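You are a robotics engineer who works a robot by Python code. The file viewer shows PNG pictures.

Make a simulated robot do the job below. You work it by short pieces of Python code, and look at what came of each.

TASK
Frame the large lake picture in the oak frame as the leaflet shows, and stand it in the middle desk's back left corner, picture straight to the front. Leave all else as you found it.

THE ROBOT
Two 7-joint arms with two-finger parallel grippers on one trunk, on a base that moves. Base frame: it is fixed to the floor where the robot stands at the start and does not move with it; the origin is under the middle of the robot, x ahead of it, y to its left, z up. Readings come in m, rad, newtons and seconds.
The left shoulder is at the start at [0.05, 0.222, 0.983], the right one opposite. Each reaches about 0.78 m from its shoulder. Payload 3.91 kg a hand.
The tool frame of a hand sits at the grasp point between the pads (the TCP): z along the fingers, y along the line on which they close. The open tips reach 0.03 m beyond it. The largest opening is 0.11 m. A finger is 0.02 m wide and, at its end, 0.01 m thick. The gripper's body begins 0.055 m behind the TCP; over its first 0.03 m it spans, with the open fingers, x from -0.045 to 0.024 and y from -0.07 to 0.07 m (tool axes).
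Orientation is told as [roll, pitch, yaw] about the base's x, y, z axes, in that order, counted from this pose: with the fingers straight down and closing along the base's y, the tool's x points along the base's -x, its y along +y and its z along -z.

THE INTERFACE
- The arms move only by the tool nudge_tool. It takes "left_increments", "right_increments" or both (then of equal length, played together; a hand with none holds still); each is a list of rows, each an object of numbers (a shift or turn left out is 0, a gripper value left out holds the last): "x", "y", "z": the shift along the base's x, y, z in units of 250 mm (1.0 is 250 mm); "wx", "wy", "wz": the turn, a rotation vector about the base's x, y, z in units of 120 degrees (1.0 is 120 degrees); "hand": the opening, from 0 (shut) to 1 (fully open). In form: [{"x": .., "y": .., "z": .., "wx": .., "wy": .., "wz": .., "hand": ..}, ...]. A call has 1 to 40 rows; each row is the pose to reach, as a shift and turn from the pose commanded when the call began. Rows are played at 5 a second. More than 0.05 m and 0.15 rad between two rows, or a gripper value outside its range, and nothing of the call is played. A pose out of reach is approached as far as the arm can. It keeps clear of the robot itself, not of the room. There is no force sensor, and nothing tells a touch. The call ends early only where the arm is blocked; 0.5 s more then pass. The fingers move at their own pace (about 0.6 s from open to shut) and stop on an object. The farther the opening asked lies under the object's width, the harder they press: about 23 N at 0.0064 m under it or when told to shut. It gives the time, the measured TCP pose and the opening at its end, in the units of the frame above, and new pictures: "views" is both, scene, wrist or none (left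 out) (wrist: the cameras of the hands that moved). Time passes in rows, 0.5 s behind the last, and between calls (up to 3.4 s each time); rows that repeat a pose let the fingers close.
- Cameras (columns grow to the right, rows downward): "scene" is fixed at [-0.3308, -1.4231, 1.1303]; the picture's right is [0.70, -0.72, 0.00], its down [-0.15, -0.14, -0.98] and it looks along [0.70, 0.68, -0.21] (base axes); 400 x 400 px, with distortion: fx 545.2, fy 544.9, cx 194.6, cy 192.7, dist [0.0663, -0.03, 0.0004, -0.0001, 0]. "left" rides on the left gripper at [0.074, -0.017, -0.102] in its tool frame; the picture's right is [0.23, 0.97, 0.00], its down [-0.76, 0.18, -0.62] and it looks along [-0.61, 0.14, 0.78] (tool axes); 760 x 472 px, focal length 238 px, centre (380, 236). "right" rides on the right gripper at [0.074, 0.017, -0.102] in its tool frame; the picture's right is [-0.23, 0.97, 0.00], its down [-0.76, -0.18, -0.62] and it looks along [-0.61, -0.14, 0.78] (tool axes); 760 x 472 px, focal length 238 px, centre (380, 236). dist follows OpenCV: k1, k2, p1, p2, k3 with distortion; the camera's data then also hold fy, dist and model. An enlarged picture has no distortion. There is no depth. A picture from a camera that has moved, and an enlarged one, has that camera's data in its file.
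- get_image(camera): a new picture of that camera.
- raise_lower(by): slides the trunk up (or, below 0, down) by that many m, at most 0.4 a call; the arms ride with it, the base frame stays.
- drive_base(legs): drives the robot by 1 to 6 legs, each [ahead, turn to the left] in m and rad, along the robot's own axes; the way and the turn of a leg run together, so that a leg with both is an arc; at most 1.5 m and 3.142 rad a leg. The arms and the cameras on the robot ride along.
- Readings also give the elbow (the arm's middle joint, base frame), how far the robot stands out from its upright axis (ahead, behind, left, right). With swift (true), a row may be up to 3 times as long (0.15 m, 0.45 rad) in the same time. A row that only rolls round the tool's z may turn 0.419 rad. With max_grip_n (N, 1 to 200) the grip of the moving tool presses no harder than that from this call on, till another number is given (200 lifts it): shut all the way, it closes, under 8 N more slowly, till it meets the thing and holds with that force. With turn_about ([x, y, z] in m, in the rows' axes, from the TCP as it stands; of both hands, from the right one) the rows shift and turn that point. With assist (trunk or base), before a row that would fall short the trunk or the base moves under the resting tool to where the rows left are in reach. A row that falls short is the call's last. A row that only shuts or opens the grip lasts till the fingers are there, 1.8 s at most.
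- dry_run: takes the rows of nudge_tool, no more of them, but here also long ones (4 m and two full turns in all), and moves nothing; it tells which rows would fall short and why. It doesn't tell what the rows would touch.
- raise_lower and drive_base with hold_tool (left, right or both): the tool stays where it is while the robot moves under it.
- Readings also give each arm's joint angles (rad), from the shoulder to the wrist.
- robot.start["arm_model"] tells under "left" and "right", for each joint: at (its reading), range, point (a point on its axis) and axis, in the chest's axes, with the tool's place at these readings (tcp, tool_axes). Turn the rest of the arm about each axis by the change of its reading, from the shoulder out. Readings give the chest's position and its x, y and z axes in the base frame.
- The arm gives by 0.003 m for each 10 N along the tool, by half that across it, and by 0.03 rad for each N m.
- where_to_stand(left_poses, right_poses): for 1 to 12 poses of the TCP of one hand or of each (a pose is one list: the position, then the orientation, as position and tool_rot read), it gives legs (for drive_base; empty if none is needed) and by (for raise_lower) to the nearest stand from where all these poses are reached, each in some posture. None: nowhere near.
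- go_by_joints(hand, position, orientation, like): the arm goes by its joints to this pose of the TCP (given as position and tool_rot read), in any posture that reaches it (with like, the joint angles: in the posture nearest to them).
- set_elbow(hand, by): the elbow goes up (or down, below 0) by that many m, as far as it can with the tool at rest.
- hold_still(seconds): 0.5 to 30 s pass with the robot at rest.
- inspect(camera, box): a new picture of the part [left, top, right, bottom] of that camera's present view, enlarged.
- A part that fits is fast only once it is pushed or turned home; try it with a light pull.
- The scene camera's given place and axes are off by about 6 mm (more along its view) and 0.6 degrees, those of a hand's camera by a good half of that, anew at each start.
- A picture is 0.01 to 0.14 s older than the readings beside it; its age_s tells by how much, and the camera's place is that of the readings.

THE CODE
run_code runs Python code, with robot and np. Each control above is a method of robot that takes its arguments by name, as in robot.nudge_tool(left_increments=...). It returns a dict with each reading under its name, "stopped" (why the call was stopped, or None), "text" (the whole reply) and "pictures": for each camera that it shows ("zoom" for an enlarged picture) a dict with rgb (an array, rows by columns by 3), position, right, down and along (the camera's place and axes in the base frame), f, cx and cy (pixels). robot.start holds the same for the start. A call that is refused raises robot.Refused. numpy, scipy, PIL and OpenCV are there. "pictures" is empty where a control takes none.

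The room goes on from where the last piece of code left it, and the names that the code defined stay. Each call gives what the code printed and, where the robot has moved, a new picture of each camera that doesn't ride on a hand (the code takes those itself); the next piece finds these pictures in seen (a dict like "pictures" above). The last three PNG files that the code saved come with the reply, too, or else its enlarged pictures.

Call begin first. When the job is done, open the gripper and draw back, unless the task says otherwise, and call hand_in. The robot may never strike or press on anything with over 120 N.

Request:
begin()

```text
The code runs in /workdir/runs/start0.
t: 0.0
left_position: [0.461, -0.0666, 1.0056]
left_tool_rot: [0.0, -0.001, 0.0]
left_opening: 0.1099
left_joint angles: [1.972, -0.126, -1.419, 0.894, -1.311, 1.89, -2.049]
left_elbow: [0.318, 0.165, 1.1017]
right_position: [0.1604, -0.5537, 0.9509]
right_tool_rot: [-0.001, -0.001, 0.001]
right_opening: 0.1102
right_joint angles: [1.018, 2.316, -0.876, 1.854, 1.998, -1.709, -0.302]
right_elbow: [-0.1047, -0.4505, 1.0907]
trunk travel left (down, up): [-0.225, 0.257]
robot x, y, heading: [0.0028, -0.0025, -0.006]
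stands out: [0.507, 0.293, 0.293, 0.624]
chest position: [-0.0004, 0.0007, 0.9836]
chest axes: [[1.0, 0.0, 0.0], [0.0, 1.0, 0.0], [0.0, 0.0, 1.0]]
at 0 s; pictures: scene
```

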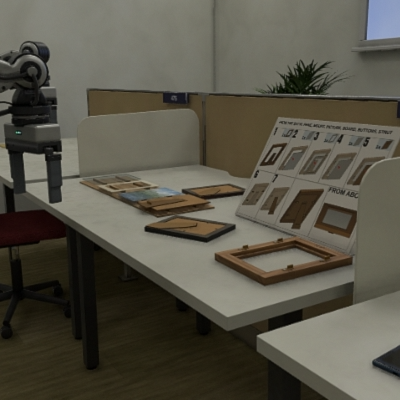

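```python
from PIL import Image
import cv2, json
print(robot.start.keys())
print(robot.start['arm_model'])
def save(p,name):
    Image.fromarray(np.asarray(p['rgb']).astype(np.uint8)).save(name)
r=robot.inspect(camera='scene',box=[230,100,400,270]); save(r['pictures']['zoom'],'a.png'); print(r['text'])
r=robot.get_image(camera='left'); save(r['pictures']['left'],'b.png'); print(r['text'])
r=robot.get_image(camera='right'); save(r['pictures']['right'],'c.png')
```

```text
dict_keys(['stopped', 'text', 't', 'left_position', 'left_tool_rot', 'left_opening', 'left_joint angles', 'left_elbow', 'right_position', 'right_tool_rot', 'right_opening', 'right_joint angles', 'right_elbow', 'trunk travel left (down, up)', 'robot x, y, heading', 'stands out', 'chest position', 'chest axes', 'pictures', 'arm_model'])
{'left': {'at': [1.97152, -0.12654, -1.41808, 0.89291, -1.31074, 1.89002, -2.04902], 'range': [[-1.15192, 2.96706], [-0.40143, 2.56563], [-2.56563, 2.56563], [0.03491, 2.51327], [-2.86234, 2.86234], [-2.00713, 2.00713], [-3.00197, 3.00197]], 'point': [[0.05, 0.1578, 0.0], [0.05, 0.2222, 0.0], [0.1316, 0.211, 0.0345], [0.3184, 0.1651, 0.117], [0.3751, 0.0978, 0.1508], [0.4607, -0.0673, 0.2123], [0.4607, -0.0673, 0.1573]], 'axis': [[0.0, -1.0, 0.0], [-0.3901, 0.0, 0.9208], [-0.9134, 0.1261, -0.387], [0.3679, -0.1509, -0.9175], [-0.4373, 0.8428, -0.3139], [0.8876, 0.4606, 0.0], [-0.0001, 0.0001, 1.0]], 'slides': [False, False, False, False, False, False, False], 'tcp': [0.4607, -0.0673, 0.0223], 'tool_axes': [[-1.0, -0.0005, -0.0001], [-0.0005, 1.0, -0.0001], [0.0001, -0.0001, -1.0]]}, 'right': {'at': [1.0177, 2.31623, -0.87668, 1.85389, 1.9977, -1.70868, -0.30247], 'range': [[-1.15192, 2.96706], [-0.40143, 2.56563], [-2.56563, 2.56563], [0.03491, 2.51327], [-2.86234, 2.86234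], [-2.00713, 2.00713], [-3.00197, 3.00197]], 'point': [[0.05, -0.1578, 0.0], [0.05, -0.2222, 0.0], [-0.0015, -0.2878, 0.0318], [-0.1054, -0.4513, 0.111], [-0.0248, -0.4956, 0.132], [0.1603, -0.5534, 0.159], [0.1603, -0.5535, 0.104]], 'axis': [[0.0, -1.0, 0.0], [-0.5254, 0.0, -0.8509], [-0.5772, -0.7348, 0.3564], [0.0039, 0.4339, 0.901], [0.9454, -0.2953, 0.1382], [-0.2984, -0.9545, 0.0013], [0.0002, -0.0015, -1.0]], 'slides': [False, False, False, False, False, False, False], 'tcp': [0.1604, -0.5537, -0.031], 'tool_axes': [[-1.0, 0.0004, -0.0002], [0.0004, 1.0, -0.0015], [0.0002, -0.0015, -1.0]]}}
2.36 times; it has an f, cx and cy of its own
taken
at 0 s; pictures: a.png, b.png, c.png
```

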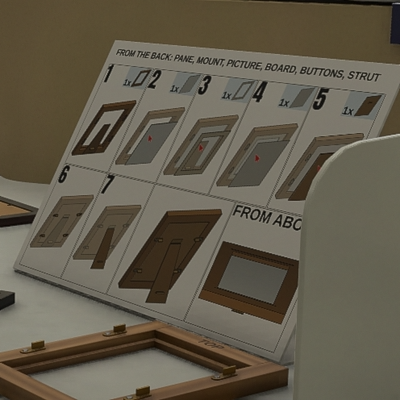

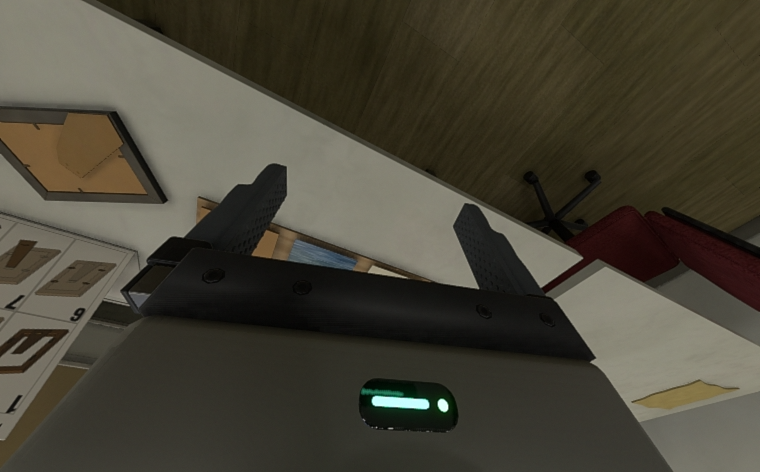

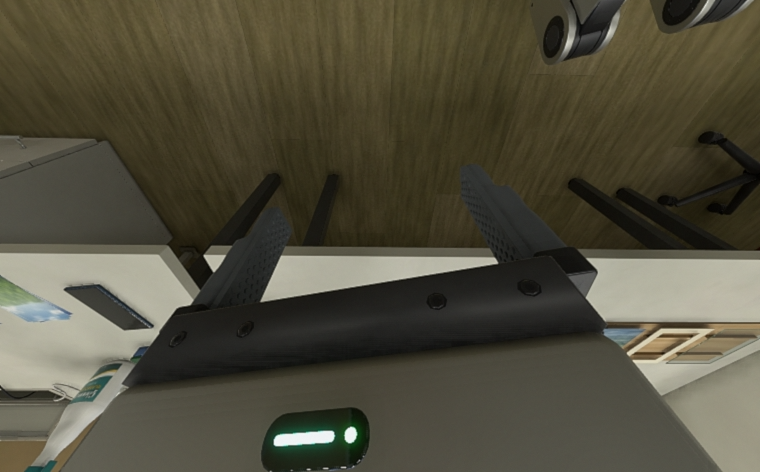

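```python
def zoom(cam,box,name=None,scale=1):
    r=robot.inspect(camera=cam,box=box); p=r['pictures']['zoom']
    if name:
        im=Image.fromarray(np.asarray(p['rgb']).astype(np.uint8))
        if scale!=1: im=im.resize((int(im.width*scale),int(im.height*scale)),Image.LANCZOS)
        im.save(name)
    return p
def mosaic(ps,name,cols=2):
    ims=[np.asarray(p['rgb']).astype(np.uint8) for p in ps]
    h=max(i.shape[0] for i in ims); w=max(i.shape[1] for i in ims)
    rows=(len(ims)+cols-1)//cols
    M=np.zeros((rows*h,cols*w,3),np.uint8)
    for k,i in enumerate(ims):
        M[(k//cols)*h:(k//cols)*h+i.shape[0],(k%cols)*w:(k%cols)*w+i.shape[1]]=i
    Image.fromarray(M).save(name)
ps=[zoom('scene',b) for b in ([255,115,322,182],[315,115,382,182],[232,170,299,237],[295,180,362,247])]
mosaic(ps,'a.png')
ps=[zoom('scene',b) for b in ([75,150,145,220],[130,160,200,230],[175,160,250,235],[140,185,240,285])]
mosaic(ps,'b.png')
zoom('scene',[210,190,360,340],'c.png',2)
print({k:v for k,v in robot.start['pictures']['scene'].items() if k!='rgb'})
```

```text
{'position': array([-0.3308, -1.4231,  1.1303]), 'right': array([ 0.6959, -0.7181,  0.    ]), 'down': array([-0.1488, -0.1442, -0.9783]), 'along': array([ 0.7025,  0.6808, -0.2072]), 'f': 545.2, 'cx': 194.6, 'cy': 192.7, 'fy': 544.9, 'dist': array([ 0.0663, -0.03  ,  0.0004, -0.0001,  0.    ]), 'model': 'radial', 'age_s': 0.109}
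at 0 s; pictures: a.png, b.png, c.png
```

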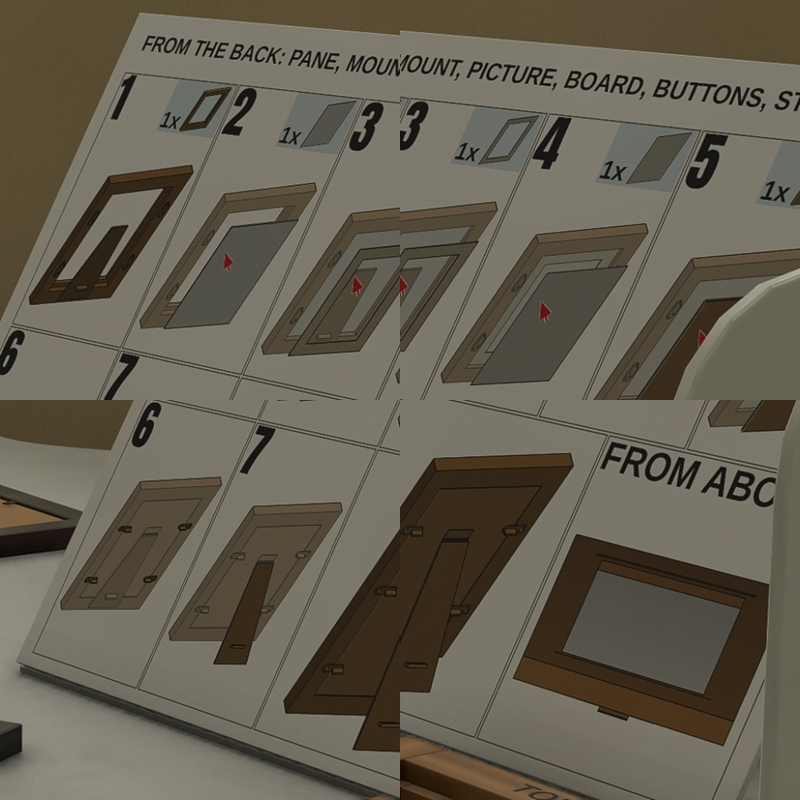

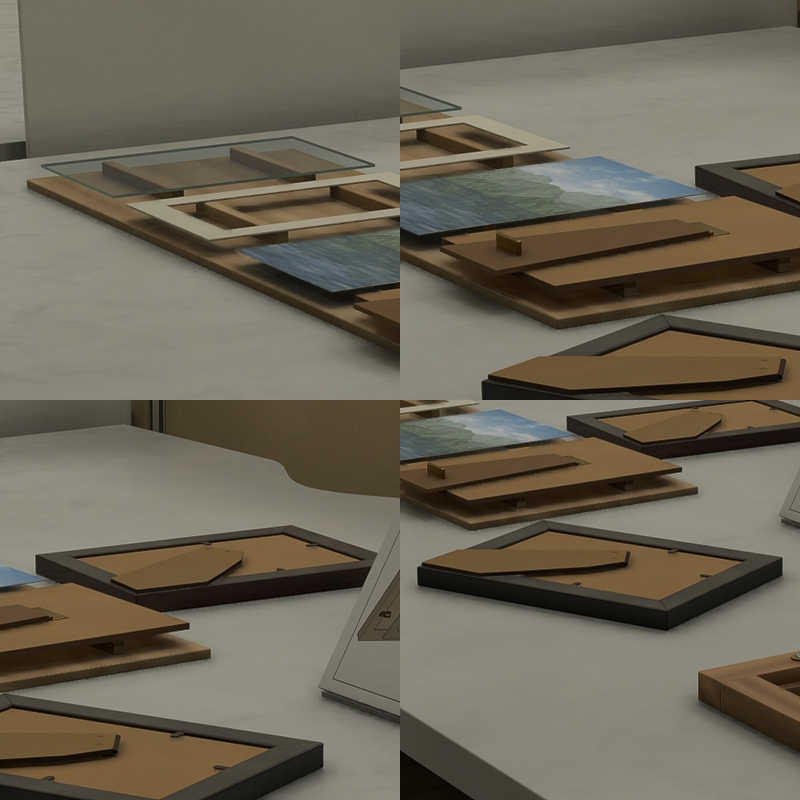

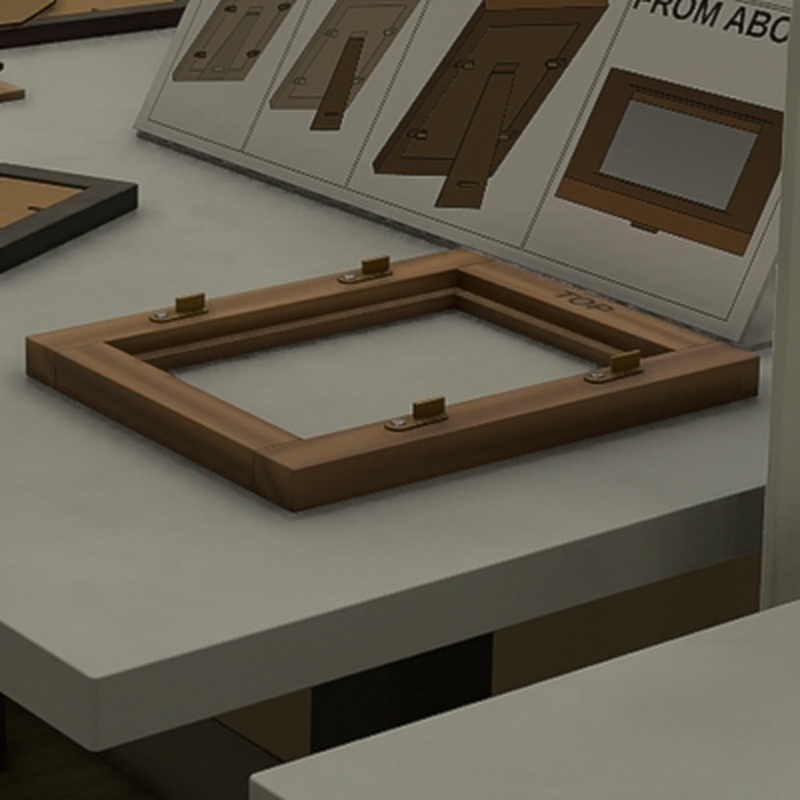

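```python
from scipy.spatial.transform import Rotation as Rot
np.set_printoptions(precision=4,suppress=True)
R0=np.diag([-1.,1,-1])
def rpy2R(r): return Rot.from_euler('xyz',r).as_matrix()@R0
def R2rpy(R): return Rot.from_matrix(R@R0).as_euler('xyz')
def ray(p,u,v):
    x=(u-p['cx'])/p['f']; y=(v-p['cy'])/p.get('fy',p['f'])
    if p.get('dist') is not None and np.any(p['dist']):
        K=np.array([[p['f'],0,p['cx']],[0,p.get('fy',p['f']),p['cy']],[0,0,1]])
        x,y=cv2.undistortPoints(np.array([[[u,v]]],float),K,np.array(p['dist']))[0,0]
    d=x*np.array(p['right'])+y*np.array(p['down'])+np.array(p['along'])
    return np.array(p['position']),d/np.linalg.norm(d)
def onz(p,u,v,z):
    o,d=ray(p,u,v); return o+d*(z-o[2])/d[2]
def proj(p,X):
    d=np.array(X)-p['position']; z=d@p['along']; x=d@p['right']/z; y=d@p['down']/z
    if p.get('dist') is not None and np.any(p['dist']):
        k=p['dist']; r2=x*x+y*y; s=1+k[0]*r2+k[1]*r2*r2; x,y=x*s,y*s
    return np.array([p['cx']+p['f']*x,p['cy']+p.get('fy',p['f'])*y])
def tri(obs):
    A=np.zeros((3,3));b=np.zeros(3);rs=[]
    for p,u,v in obs:
        o,d=ray(p,u,v); M=np.eye(3)-np.outer(d,d); A+=M;b+=M@o; rs.append((o,M))
    X=np.linalg.solve(A,b); return X,[float(np.linalg.norm(M@(X-o))) for o,M in rs]
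S0=robot.start['pictures']['scene']
L0=robot.get_image(camera='left')['pictures']['left']
Rr0=robot.get_image(camera='right')['pictures']['right']
print(tri([(S0,227,318),(Rr0,204,254)]))
print(tri([(S0,257,336),(Rr0,169,245)]))
print(tri([(S0,235,224),(L0,47,192)]))
for n,(u,v) in dict(fr=(227,318),fl=(10,190),oak1=(215,254),oak2=(265,278),oak3=(352,256),oak4=(296,238),rack1=(80,182),rack2=(157,216),rack3=(214,207),backleft=(200,165),leaf1=(236,215),leaf2=(349,255)).items():
    print(n,onz(S0,u,v,0.74))
```

```text
(array([ 0.2888, -0.8946,  0.7538]), [3.863599445452115e-05, 3.8635994454581045e-05])
(array([ 0.2725, -0.9607,  0.7445]), [0.00870828256085481, 0.008708282560854694])
(array([ 0.6921, -0.57  ,  0.7642]), [0.00473940674169089, 0.004739406741691149])
fr [ 0.3114 -0.8754  0.74  ]
fl [0.5744 0.3571 0.74  ]
oak1 [ 0.5452 -0.6382  0.74  ]
oak2 [ 0.503  -0.8095  0.74  ]
oak3 [ 0.7482 -0.8646  0.74  ]
oak4 [ 0.7783 -0.6979  0.74  ]
rack1 [0.8307 0.3083 0.74  ]
rack2 [ 0.6852 -0.2881  0.74  ]
rack3 [ 0.8816 -0.3312  0.74  ]
backleft [1.4462 0.2648 0.74  ]
leaf1 [ 0.8521 -0.4436  0.74  ]
leaf2 [ 0.7499 -0.8564  0.74  ]
at 0 s; pictures: none, as the robot has not moved
```

```python
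st=dict(robot.start)
cmd={}
def upd(r,sync=False):
    global st
    for k,v in r.items():
        if k not in('pictures',): st[k]=v
    if sync:
        for h in('left','right'): cmd[h]=pose(h)
    return r
def pose(h): return np.array(st[h+'_position'],float), rpy2R(st[h+'_tool_rot'])
for h in('left','right'): cmd[h]=pose(h)
def rows_for(h,wps,step=0.04,rstep=0.12):
    # wps: list of (pos,R,grip) ; returns list of absolute (pos,R,grip)
    p0,Ra=cmd[h]; out=[]
    for p1,Rb,g in wps:
        p1=p0 if p1 is None else np.array(p1,float); Rb=Ra if Rb is None else Rb
        rv=Rot.from_matrix(Rb@Ra.T).as_rotvec()
        n=max(1,int(np.ceil(max(np.linalg.norm(p1-p0)/step,np.linalg.norm(rv)/rstep)-1e-9)))
        for i in range(1,n+1):
            out.append((p0+(p1-p0)*i/n,Rot.from_rotvec(rv*i/n).as_matrix()@Ra,g))
        p0,Ra=p1,Rb
    return out
def rel(h,ab):
    p0,Ra=cmd[h]; rows=[]
    for p,R,g in ab:
        d=(p-p0)/0.25; w=Rot.from_matrix(R@Ra.T).as_rotvec()/np.radians(120)
        row=dict(x=float(d[0]),y=float(d[1]),z=float(d[2]),wx=float(w[0]),wy=float(w[1]),wz=float(w[2]))
        if g is not None: row['hand']=float(np.clip(g/0.11,0,1))
        rows.append(row)
    return rows
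def report(h):
    p,R=pose(h); e=p-cmd[h][0]; er=Rot.from_matrix(R@cmd[h][1].T).as_rotvec()
    print(h,'pos',p,'rpy',np.degrees(st[h+'_tool_rot']).round(1),'open',st[h+'_opening'],'err mm',(e*1000).round(1),'deg',np.degrees(er).round(1),'j',np.round(st[h+'_joint angles'],2),'elbow',st[h+'_elbow'])
def play(h,ab,quiet=False,**kw):
    for i in range(0,len(ab),40):
        part=ab[i:i+40]
        r=upd(robot.nudge_tool(**{h+'_increments':rel(h,part)},**kw))
        cmd[h]=(part[-1][0],part[-1][1])
        if r['stopped']:
            print('STOPPED',r['stopped']); print(r['text']); cmd[h]=pose(h); report(h); return False
    if not quiet: report(h)
    return True
def move(h,pos=None,R=None,g=None,step=0.04,rstep=0.12,**kw):
    return play(h,rows_for(h,[(pos,R,g)],step,rstep),**kw)
def path(h,wps,step=0.04,rstep=0.12,**kw):
    return play(h,rows_for(h,wps,step,rstep),**kw)
def dry(h,wps):
    p0,Ra=cmd[h]; ab=rows_for(h,wps,0.1,0.3)
    r=robot.dry_run(**{h+'_increments':rel(h,ab)}); print(r['text']); return r
def Rd(r,p,y): return rpy2R(np.radians([r,p,y]))
def pic(cam,name=None):
    p=robot.get_image(camera=cam)['pictures'][cam]
    if name: save(p,name)
    return p
upd(robot.raise_lower(by=0.15),True)
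print(st['text'])
move('left',[0.62,0.0,1.12],Rd(0,0,-25))
L1=pic('left','a.png')
```

```text
t: 2.4
left_position: [0.4611, -0.0672, 1.1547]
left_tool_rot: [0.0, -0.001, 0.002]
left_opening: 0.1099
left_joint angles: [1.972, -0.127, -1.415, 0.892, -1.312, 1.892, -2.049]
left_elbow: [0.3174, 0.1659, 1.2449]
right_position: [0.1618, -0.5519, 1.1022]
right_tool_rot: [-0.001, -0.001, 0.001]
right_opening: 0.1102
right_joint angles: [1.018, 2.314, -0.871, 1.852, 1.998, -1.714, -0.302]
right_elbow: [-0.1064, -0.4512, 1.2394]
trunk travel left (down, up): [-0.375, 0.107]
robot x, y, heading: [0.0028, -0.0025, -0.006]
stands out: [0.506, 0.293, 0.293, 0.624]
chest position: [-0.0001, 0.0005, 1.1286]
chest axes: [[1.0, 0.0, 0.0], [0.0, 1.0, 0.0], [0.0, 0.0, 1.0]]
left pos [ 0.5415 -0.032   1.1377] rpy [ -0.1   0.1 -12.8] open 0.1099 err mm [-78.5 -32.   17.7] deg [-0.   0.1 12.2] j [ 1.95 -0.39 -1.65  0.12 -1.3   1.89 -2.83] elbow [0.3022, 0.0909, 1.2323]
at 4 s; pictures: scene, a.png
```

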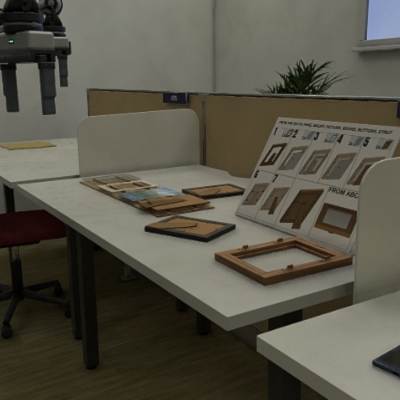

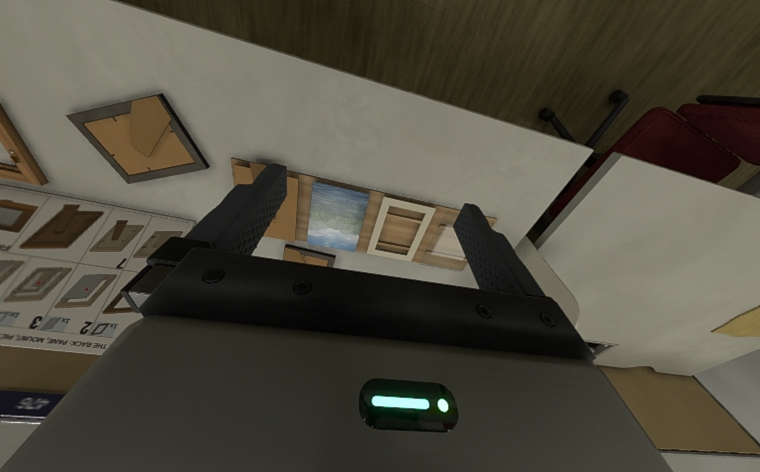

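```python
print(st['text'])
def play(h,ab,quiet=False,**kw):
    for i in range(0,len(ab),40):
        part=ab[i:i+40]
        r=upd(robot.nudge_tool(**{h+'_increments':rel(h,part)},**kw))
        cmd[h]=(part[-1][0],part[-1][1])
        first=r['text'].split('\nt:')[0] if not r['text'].startswith('t:') else ''
        if first: print('MSG:',first)
        p,R=pose(h)
        big=np.linalg.norm(p-cmd[h][0])>0.015 or np.linalg.norm(Rot.from_matrix(R@cmd[h][1].T).as_rotvec())>0.12
        if r['stopped'] or big or 'short' in r['text']:
            print('STOPPED/SHORT',r['stopped']); print(r['text']); report(h); cmd[h]=pose(h); return False
    if not quiet: report(h)
    return True
cmd['left']=pose('left')
zoom('left',[220,140,520,290],'a.png')
zoom('left',[0,160,220,380],'b.png')
```

```text
t: 3.8
left_position: [0.5415, -0.032, 1.1377]
left_tool_rot: [-0.001, 0.001, -0.224]
left_opening: 0.1099
left_joint angles: [1.95, -0.394, -1.649, 0.115, -1.302, 1.894, -2.827]
left_elbow: [0.3022, 0.0909, 1.2323]
left hand out of reach, approached as far as the arm can: row 3 (row 3: joint 2 at its end (1 is at the shoulder); short by 0.015 m and 0.035 rad)
right_position: [0.1616, -0.5519, 1.1025]
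right_tool_rot: [-0.001, -0.001, 0.001]
right_opening: 0.1102
right_joint angles: [1.021, 2.314, -0.88, 1.855, 1.995, -1.709, -0.302]
right_elbow: [-0.1055, -0.4537, 1.2448]
left joints allow a turn about the tool's z of: [0.175, -5.76]
trunk travel left (down, up): [-0.375, 0.107]
robot x, y, heading: [0.0028, -0.0025, -0.006]
stands out: [0.589, 0.293, 0.293, 0.624]
chest position: [-0.0004, -0.0006, 1.1336]
chest axes: [[1.0, 0.0, 0.0], [0.0, 1.0, 0.0001], [0.0, -0.0001, 1.0]]
at 4 s; pictures: a.png, b.png
```

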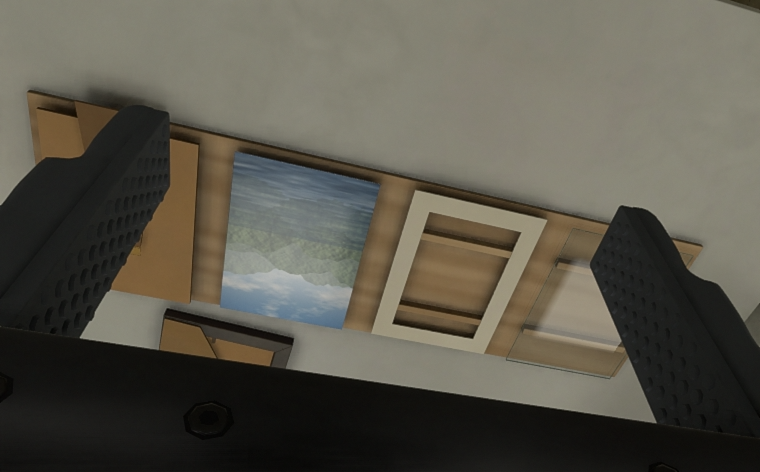

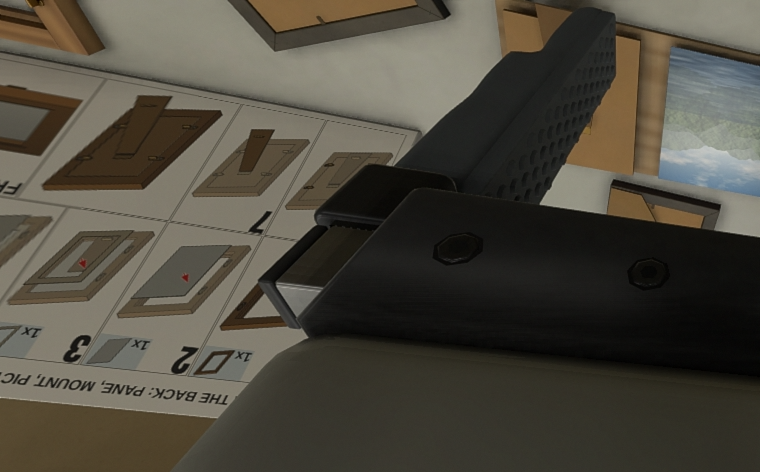

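```python
AM=robot.start['arm_model']
def fk_chest(h,q,allp=False):
    m=AM[h]; R=np.eye(3); t=np.zeros(3); pts=[]; axs=[]
    for i in range(7):
        a=np.array(m['axis'][i]); a=a/np.linalg.norm(a); p=np.array(m['point'][i])
        pts.append(R@p+t); axs.append(R@a)
        Ri=Rot.from_rotvec(a*(q[i]-m['at'][i])).as_matrix()
        t=R@(p-Ri@p)+t; R=R@Ri
    P=R@np.array(m['tcp'])+t; RT=R@np.array(m['tool_axes']).T
    return (P,RT,np.array(pts),np.array(axs)) if allp else (P,RT)
def chest(): return np.array(st['chest position']), np.array(st['chest axes']).T
for h in('left','right'):
    c,Rc=chest(); P,RT=fk_chest(h,st[h+'_joint angles']); print(c+Rc@P,R2rpy(Rc@RT),st[h+'_position'],st[h+'_tool_rot'])
    P,RT,pts,axs=fk_chest(h,np.zeros(7),True); print(P,RT,pts,axs,sep='\n')
dry('left',[([0.60,-0.03,1.16],Rd(0,-35,-12),None)])
```

```text
[ 0.541  -0.0336  1.1368] [ 0.001   0.0026 -0.2239] [0.5415, -0.032, 1.1377] [-0.001, 0.001, -0.224]
[ 0.0499  0.2224 -0.7756]
[[-1.      0.     -0.0001]
 [ 0.      1.     -0.    ]
 [ 0.0001 -0.     -1.    ]]
[[ 0.05    0.1578  0.    ]
 [ 0.05    0.2222  0.    ]
 [ 0.0499  0.2223 -0.0893]
 [ 0.07    0.2223 -0.2976]
 [ 0.05    0.2223 -0.3898]
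 [ 0.0499  0.2224 -0.5856]
 [ 0.05    0.2224 -0.6406]]
[[ 0.     -1.      0.    ]
 [ 1.      0.      0.    ]
 [-0.     -0.0001  1.    ]
 [-0.     -1.     -0.0001]
 [-0.     -0.      1.    ]
 [-0.0001 -1.      0.    ]
 [ 0.0001  0.      1.    ]]
[ 0.1601 -0.5543  1.1015] [-0.0008  0.0005  0.0005] [0.1616, -0.5519, 1.1025] [-0.001, -0.001, 0.001]
[ 0.0499 -0.2223 -0.7756]
[[-1.     -0.0001 -0.0001]
 [-0.0001  1.     -0.0002]
 [ 0.0001 -0.0002 -1.    ]]
[[ 0.05   -0.1578  0.    ]
 [ 0.05   -0.2222  0.    ]
 [ 0.05   -0.2222 -0.0893]
 [ 0.07   -0.2222 -0.2976]
 [ 0.0499 -0.2222 -0.3898]
 [ 0.0499 -0.2222 -0.5855]
 [ 0.0499 -0.2222 -0.6405]]
[[ 0.     -1.      0.    ]
 [-1.      0.      0.0001]
 [-0.0001 -0.0001 -1.    ]
 [ 0.     -1.      0.    ]
 [ 0.     -0.0001 -1.    ]
 [-0.     -1.      0.0002]
 [-0.0001 -0.0002 -1.    ]]
every row is in reach
at 4 s; pictures: scene
```

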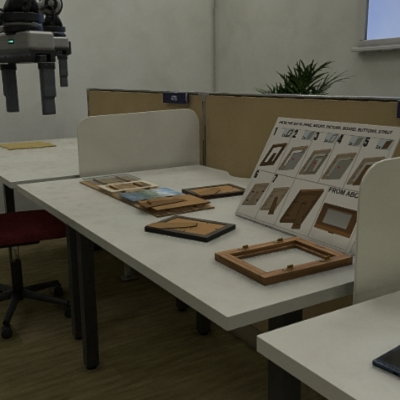

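```python
move('left',[0.62,-0.03,1.17],Rd(0,-35,-12))
L2=pic('left')
def save180(p,name): Image.fromarray(np.asarray(p['rgb']).astype(np.uint8)[::-1,::-1]).save(name)
save(L2,'a.png')
```

```text
left pos [ 0.6201 -0.0288  1.1719] rpy [  0.2 -35.1 -12.1] open 0.1099 err mm [0.1 1.2 1.9] deg [ 0.1 -0.1 -0. ] j [ 1.99 -0.02 -1.62  0.83 -1.59  1.32 -2.47] elbow [0.3219, 0.1957, 1.2538]
at 6 s; pictures: scene, a.png
```

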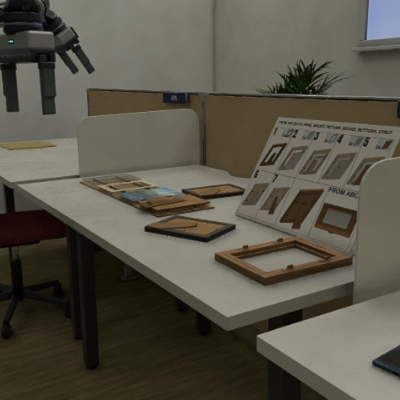

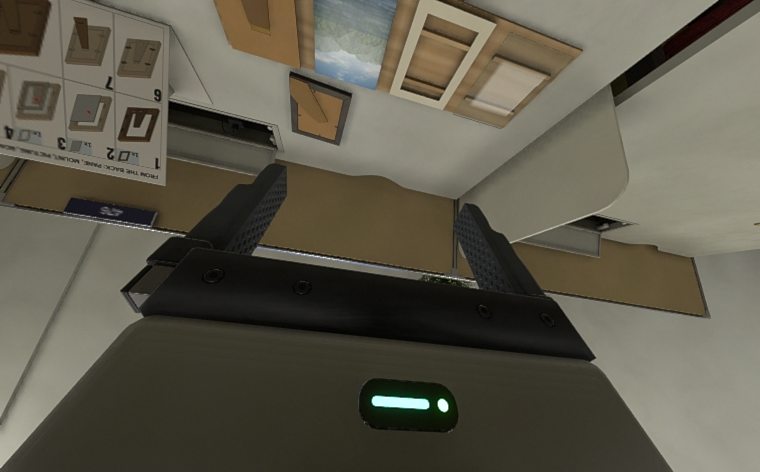

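```python
zc=zoom('left',[330,80,630,266],'c.png')
move('left',[0.64,-0.03,1.12],Rd(0,-17,-12))
L3=pic('left')
save(L3,'a.png')
z3=zoom('left',[190,20,600,275],'b.png')
```

```text
STOPPED/SHORT None
t: 6.6
left_position: [0.6308, -0.0287, 1.1356]
left_tool_rot: [-0.001, -0.41, -0.216]
left_opening: 0.1099
left_joint angles: [1.92, -0.332, -1.688, 0.166, -1.405, 1.466, -2.85]
left_elbow: [0.3071, 0.1043, 1.2223]
left hand out of reach, approached as far as the arm can: row 3 (row 3: the arm is stretched; short by 0.019 m and 0.105 rad)
right_position: [0.1606, -0.5539, 1.1019]
right_tool_rot: [-0.001, -0.001, 0.001]
right_opening: 0.1102
right_joint angles: [1.018, 2.314, -0.871, 1.852, 1.998, -1.714, -0.302]
right_elbow: [-0.1057, -0.4522, 1.2417]
left joints allow a turn about the tool's z of: [0.175, -5.76]
trunk travel left (down, up): [-0.375, 0.107]
robot x, y, heading: [0.0028, -0.0025, -0.006]
stands out: [0.665, 0.293, 0.293, 0.623]
chest position: [0.0009, 0.0014, 1.1321]
chest axes: [[1.0, 0.0001, 0.0], [-0.0001, 1.0, -0.0002], [0.0, 0.0002, 1.0]]
left pos [ 0.6308 -0.0287  1.1356] rpy [ -0.1 -23.5 -12.4] open 0.1099 err mm [-9.2  1.3 15.6] deg [-1.4 -6.3 -0.4] j [ 1.92 -0.33 -1.69  0.17 -1.4   1.47 -2.85] elbow [0.3071, 0.1043, 1.2223]
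at 7 s; pictures: scene, c.png, a.png, b.png
```

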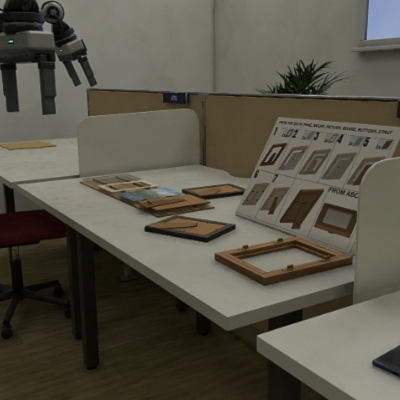

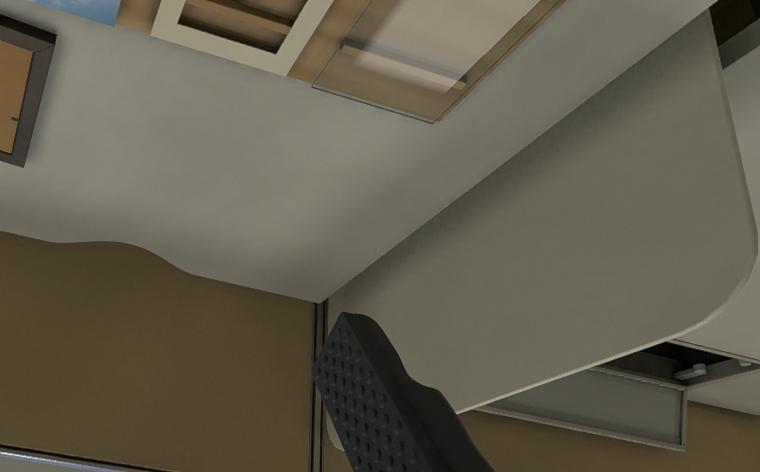

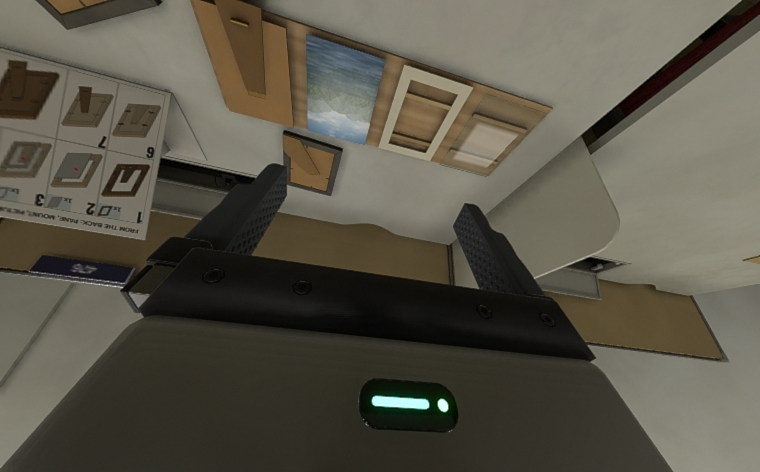

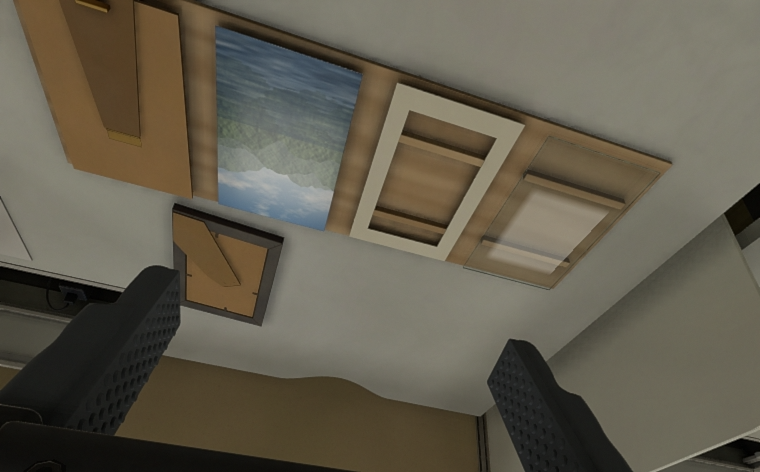

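```python
A,B=ps[0],ps[1]
for n,o in dict(paneBL=[(A,291,139),(z3,551,289)],paneBR=[(A,374,165),(z3,464,268)],paneFR=[(A,106,199),(z3,548,137)],
 mountFL=[(A,127,203),(z3,524,125)],mountFR=[(A,190,241),(z3,398,83)],rackFL=[(A,27,180),(z3,672,162)],
 picFL=[(A,237,250),(z3,362,72)],picFR=[(A,327,292),(z3,217,26)],picBL=[(B,200,156),(z3,325,230)],picBR=[(B,313,195),(z3,219,202)]).items():
    X,e=tri(o); print(n,X,np.round(e,4))
for n,(u,v) in dict(pFL=(362,72),pFR=(217,26),pBR=(219,202),pBL=(325,230),mFL=(524,125),mFR=(398,83),mBR=(350,236),mBL=(444,261)).items():
    print(n,onz(z3,u,v,0.775))
print(onz(zc,320,303,.755),onz(zc,709,8,.755),onz(zc,192,273,.755),onz(zc,60,243,.755))
```

```text
paneBL [0.9701 0.2021 0.766 ] [0.0018 0.0018]
paneBR [0.9397 0.0803 0.7682] [0.0021 0.0021]
paneFR [0.7684 0.1251 0.7647] [0.0052 0.0052]
mountFL [0.7606 0.0977 0.7661] [0.0022 0.0022]
mountFR [ 0.7242 -0.02    0.7677] [0.0071 0.0071]
rackFL [0.7967 0.2565 0.7539] [0.002 0.002]
picFL [ 0.7235 -0.055   0.7653] [0.0012 0.0012]
picFR [ 0.6919 -0.1746  0.7663] [0.0031 0.0031]
picBL [ 0.8942 -0.098   0.7678] [0.0008 0.0008]
picBR [ 0.8643 -0.2218  0.7669] [0.0002 0.0002]
pFL [ 0.7202 -0.0549  0.775 ]
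pFR [ 0.6914 -0.1735  0.775 ]
pBR [ 0.8581 -0.2182  0.775 ]
pBL [ 0.889  -0.0972  0.775 ]
mFL [0.7578 0.0943 0.775 ]
mFR [ 0.7275 -0.0234  0.775 ]
mBR [ 0.8957 -0.0672  0.775 ]
mBL [0.9261 0.051  0.775 ]
[1.3769 0.2079 0.755 ] [0.851  0.3446 0.755 ] [1.3249 0.0001 0.755 ] [ 1.278  -0.1982  0.755 ]
at 7 s; pictures: none, as the robot has not moved
```

```python
cmd['right']=pose('right')
dry('right',[([0.45,-0.68,1.10],Rd(0,-20,-14),None)])
move('right',[0.45,-0.68,1.10],Rd(0,-20,-14))
R1=pic('right','a.png')
```

```text
every row is in reach
right pos [ 0.4501 -0.6799  1.0999] rpy [  0.2 -20.1 -14.1] open 0.1102 err mm [ 0.1  0.1 -0.1] deg [ 0.1 -0.1 -0. ] j [-0.78  2.1   0.48  0.55  2.21 -1.38 -0.42] elbow [0.1747, -0.4729, 1.2305]
at 9 s; pictures: scene, a.png
```

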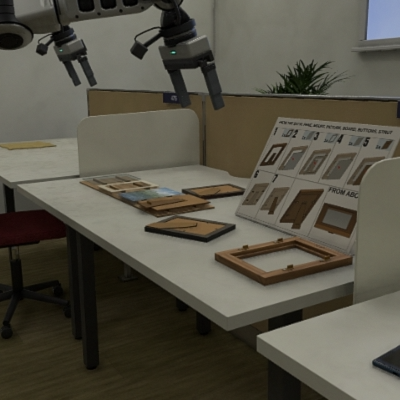

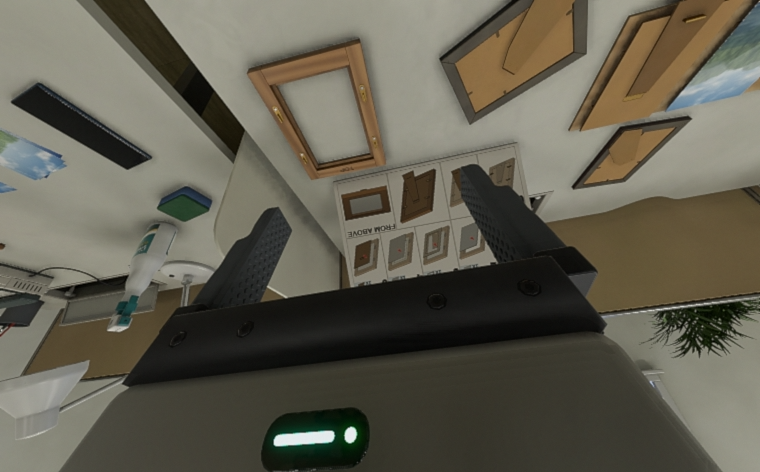

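```python
zf=zoom('right',[190,25,450,187],'a.png')
zp=zoom('right',[0,100,160,200]); save180(zp,'b.png')
zg=zoom('scene',[120,0,240,120],'c.png',2)
```

```text
at 9 s; pictures: a.png, b.png, c.png
```

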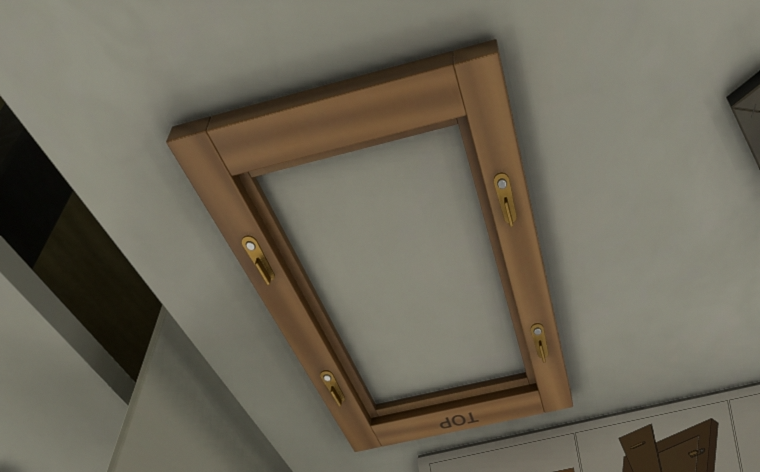

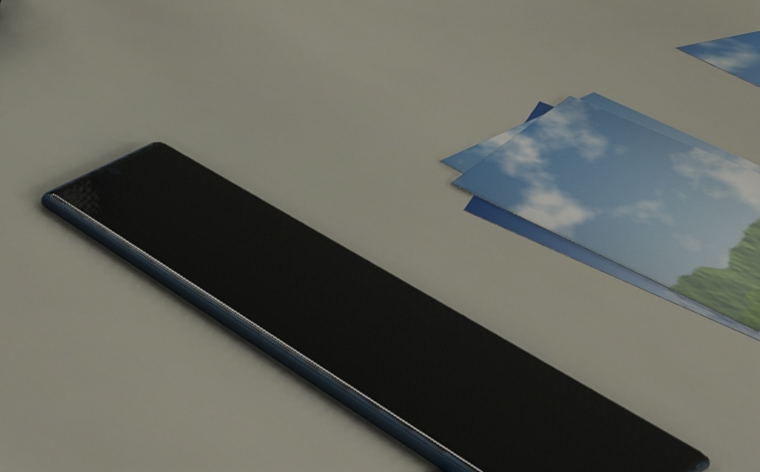

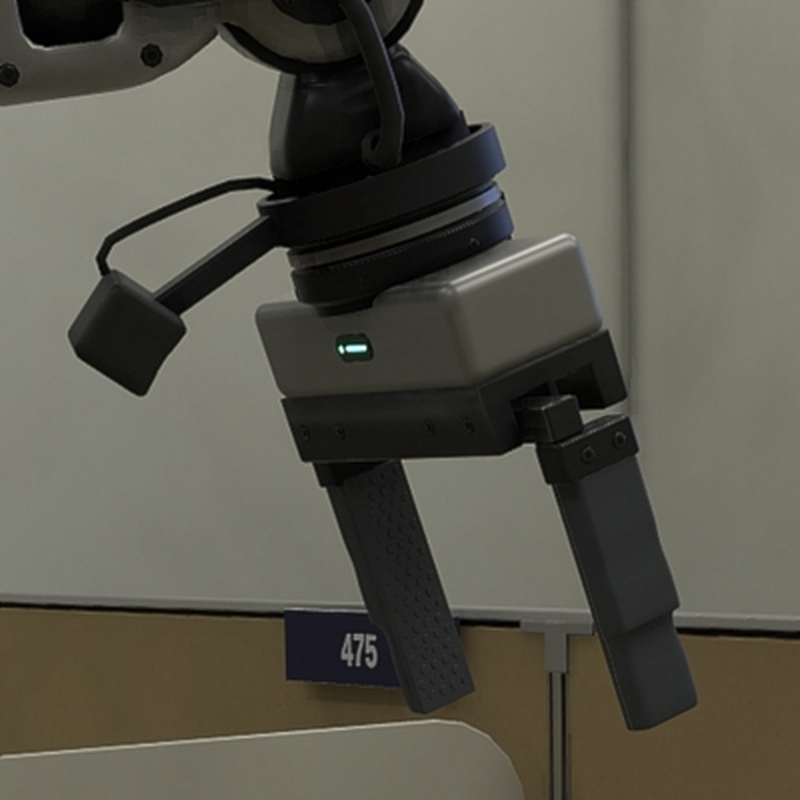

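```python
dry('right',[([0.33,-0.80,1.12],Rd(0,-25,-75),None)])
```

```text
every row is in reach
at 9 s; pictures: scene
```

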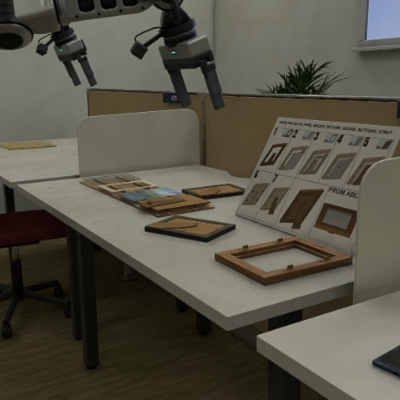

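```python
move('right',[0.33,-0.80,1.12],Rd(0,-25,-75))
R2=pic('right'); save180(R2,'a.png')
```

```text
right pos [ 0.3298 -0.7996  1.1194] rpy [  0.2 -24.9 -75.2] open 0.1102 err mm [-0.2  0.4 -0.6] deg [ 0.2 -0.1 -0.2] j [-0.76  2.06  0.3   0.28  2.02 -1.36  0.35] elbow [0.1634, -0.4819, 1.2261]
at 11 s; pictures: scene, a.png
```

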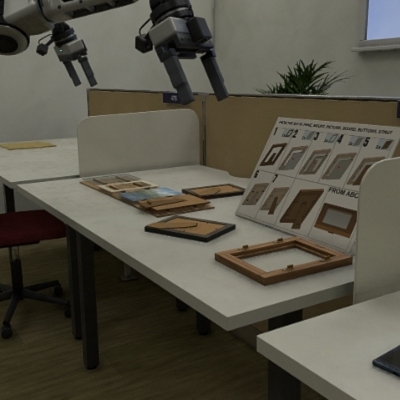

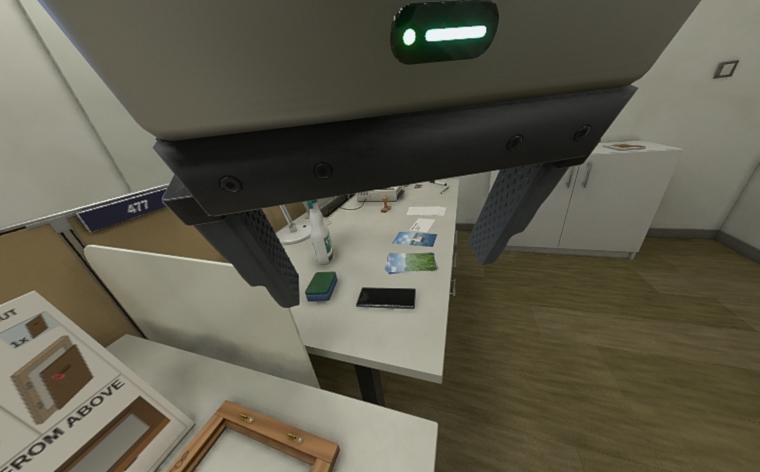

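```python
zp=zoom('right',[290,190,420,275]); save180(zp,'a.png')
for u,v in [(760-438,472-253),(760-437,472-270),(760-386,472-271),(760-388,472-253),(760-437,472-233),(760-434,472-247),(760-391,472-244)]: print(onz(R2,u,v,.75))
move('right',[0.25,-0.75,1.02],Rd(0,0,44))
t=proj(S0,pose('right')[0]); print(t)
zg=zoom('scene',[t[0]-70,t[1]-105,t[0]+70,t[1]+35],'b.png',2)
zg2=zoom('scene',[t[0]-55,t[1]-40,t[0]+15,t[1]+30],'c.png',2)
```

```text
[ 0.1997 -1.3751  0.75  ]
[ 0.2182 -1.2801  0.75  ]
[ 0.3717 -1.2882  0.75  ]
[ 0.3676 -1.3935  0.75  ]
[ 0.1798 -1.5206  0.75  ]
[ 0.2068 -1.4158  0.75  ]
[ 0.3577 -1.4559  0.75  ]
right pos [ 0.2491 -0.7489  1.0201] rpy [-0.1 -0.1 44. ] open 0.1102 err mm [-0.9  1.1  0.1] deg [-0.  -0.2  0. ] j [-0.24  1.76  0.12  0.64  1.78 -1.64 -1.66] elbow [0.0831, -0.5111, 1.1829]
[145.1372 146.2644]
at 15 s; pictures: scene, a.png, b.png, c.png
```

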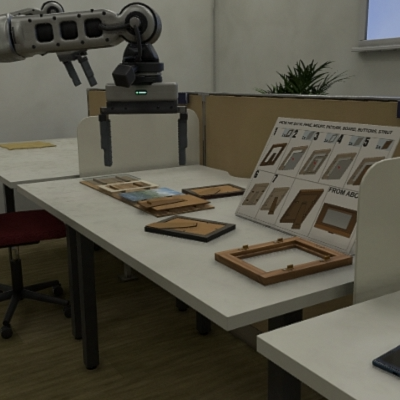

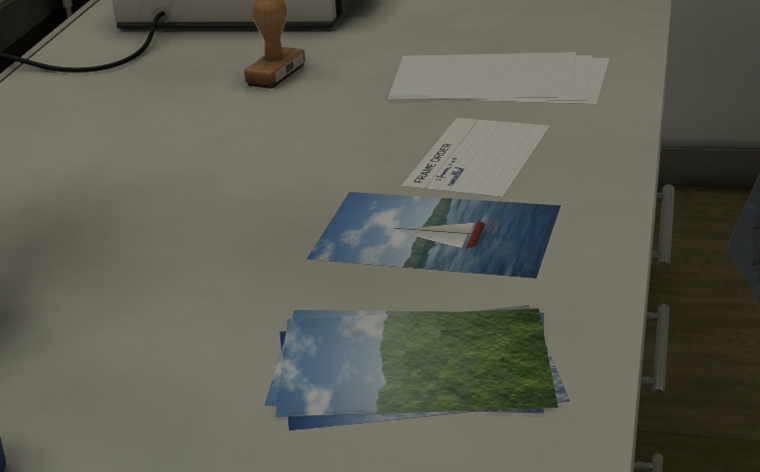

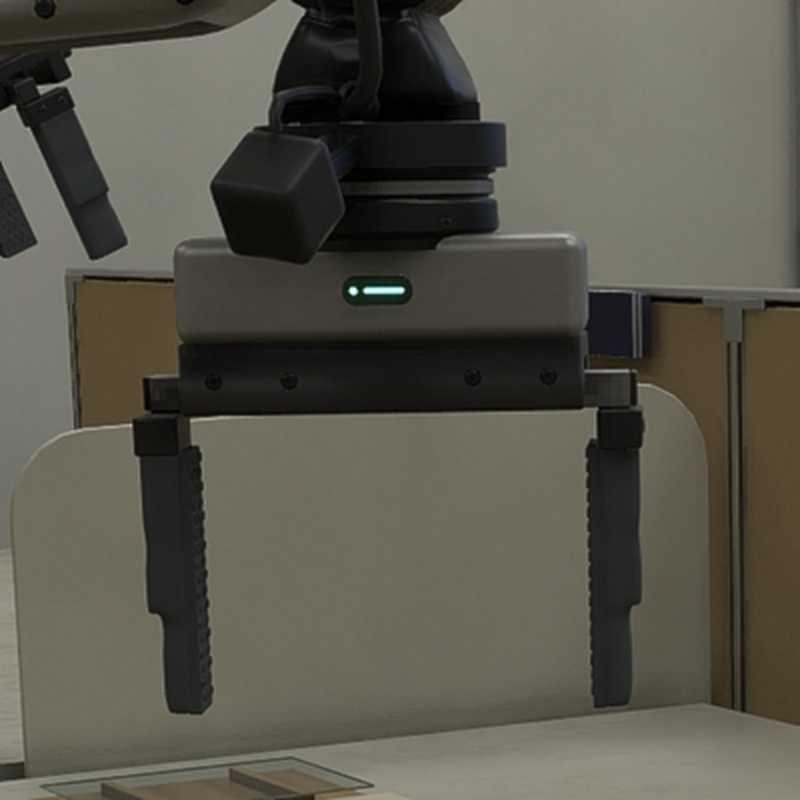

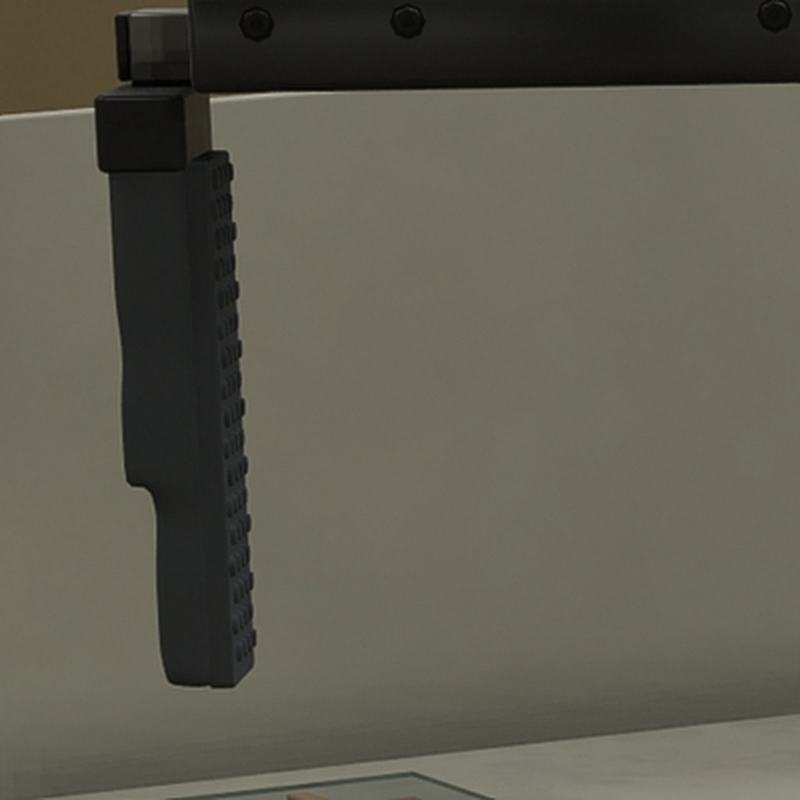

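```python
dry('right',[([0.28,-0.62,1.05],Rd(0,0,130),None)])
dry('right',[([0.28,-0.62,1.05],Rd(0,0,110),None)])
```

```text
every row is in reach
every row is in reach
at 15 s; pictures: scene
```

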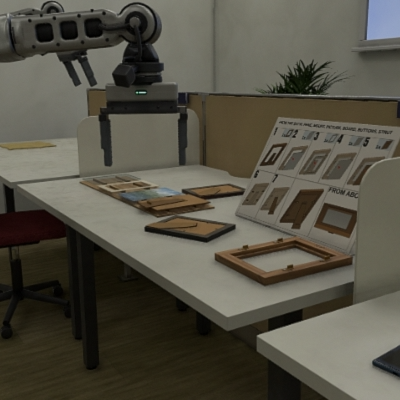

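```python
move('right',[0.28,-0.62,1.05],Rd(0,0,110))
R3=pic('right'); save180(R3,'a.png')
```

```text
right pos [ 0.2795 -0.6177  1.0507] rpy [ -0.1   0.3 110.2] open 0.1102 err mm [-0.5  2.3  0.7] deg [-0.3 -0.2  0.2] j [ 0.6   1.91 -0.6   1.42  1.84 -1.64 -2.26] elbow [0.0135, -0.508, 1.2151]
at 18 s; pictures: scene, a.png
```

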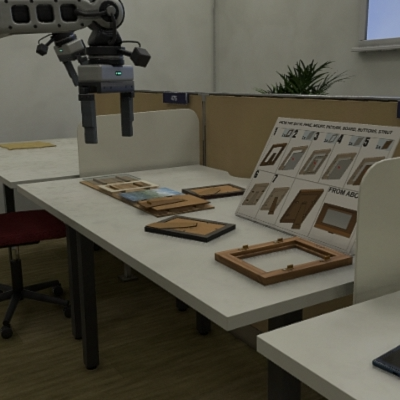

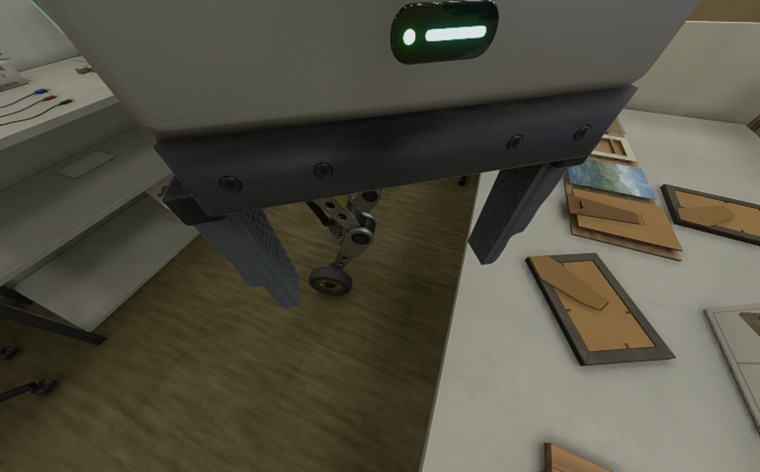

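```python
dry('right',[([0.22,-0.60,1.05],Rd(0,-35,110),None)])
move('right',[0.22,-0.60,1.05],Rd(0,-35,110))
R4=pic('right'); save180(R4,'a.png')
```

```text
every row is in reach
right pos [ 0.2191 -0.5997  1.0506] rpy [ -0.2 -34.8 110.2] open 0.1102 err mm [-0.9  0.3  0.6] deg [-0.1 -0.2  0.1] j [ 0.28  1.9  -0.57  1.05  2.32 -2.01 -2.53] elbow [0.0443, -0.5067, 1.2184]
at 19 s; pictures: scene, a.png
```

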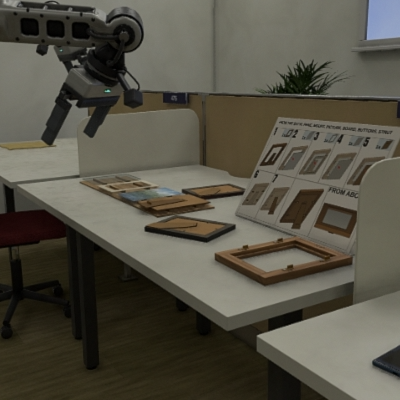

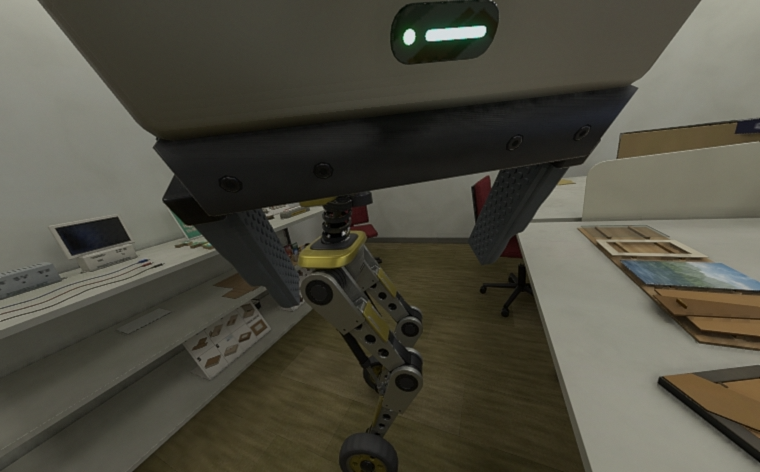

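```python
zb=zoom('right',[310,0,490,290]); save180(zb,'a.png')
zb2=zoom('right',[470,80,600,200]); save180(zb2,'b.png')
def ony(p,u,v,y):
    o,d=ray(p,u,v); return o+d*(y-o[1])/d[1]
for n,(u,v,y) in dict(hip=(320,291,-0.16),knee=(406,382,-0.16),kneefront=(422,382,-0.16),wheel=(368,466,-0.17),pelvfront=(366,235,0.0),pelvfront2=(355,250,-0.08),pelvback=(299,258,-0.08)).items():
    print(n,ony(R4,759-u,471-v,y))
for n,(u,v,z) in dict(bench1=(0,337,.75),bench2=(200,245,.75),bench1b=(0,337,.9),bench2b=(200,245,.9),floor1=(140,450,0),floor2=(290,325,0),chairw1=(505,313,0.02),chairw2=(483,290,0.02),desk=(518,234,.75),desk2=(593,471,.75)).items():
    print(n,onz(R4,759-u,471-v,z))
```

```text
hip [-0.0582 -0.16    0.7627]
knee [ 0.1555 -0.16    0.4366]
kneefront [ 0.2043 -0.16    0.4394]
wheel [-0.0211 -0.17    0.0342]
pelvfront [0.058  0.     0.8689]
pelvfront2 [ 0.0386 -0.08    0.8497]
pelvback [-0.1467 -0.08    0.8348]
bench1 [-0.9727 -0.3386  0.75  ]
bench2 [-1.0773  0.431   0.75  ]
bench1b [-0.4384 -0.5047  0.9   ]
bench2b [-0.4971 -0.073   0.9   ]
floor1 [-1.0749 -0.1876  0.    ]
floor2 [-0.8031  0.6511  0.    ]
chairw1 [0.7336 0.7431 0.02  ]
chairw2 [0.6651 1.0375 0.02  ]
desk [0.6042 0.2455 0.75  ]
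desk2 [ 0.4018 -0.5228  0.75  ]
at 19 s; pictures: a.png, b.png
```

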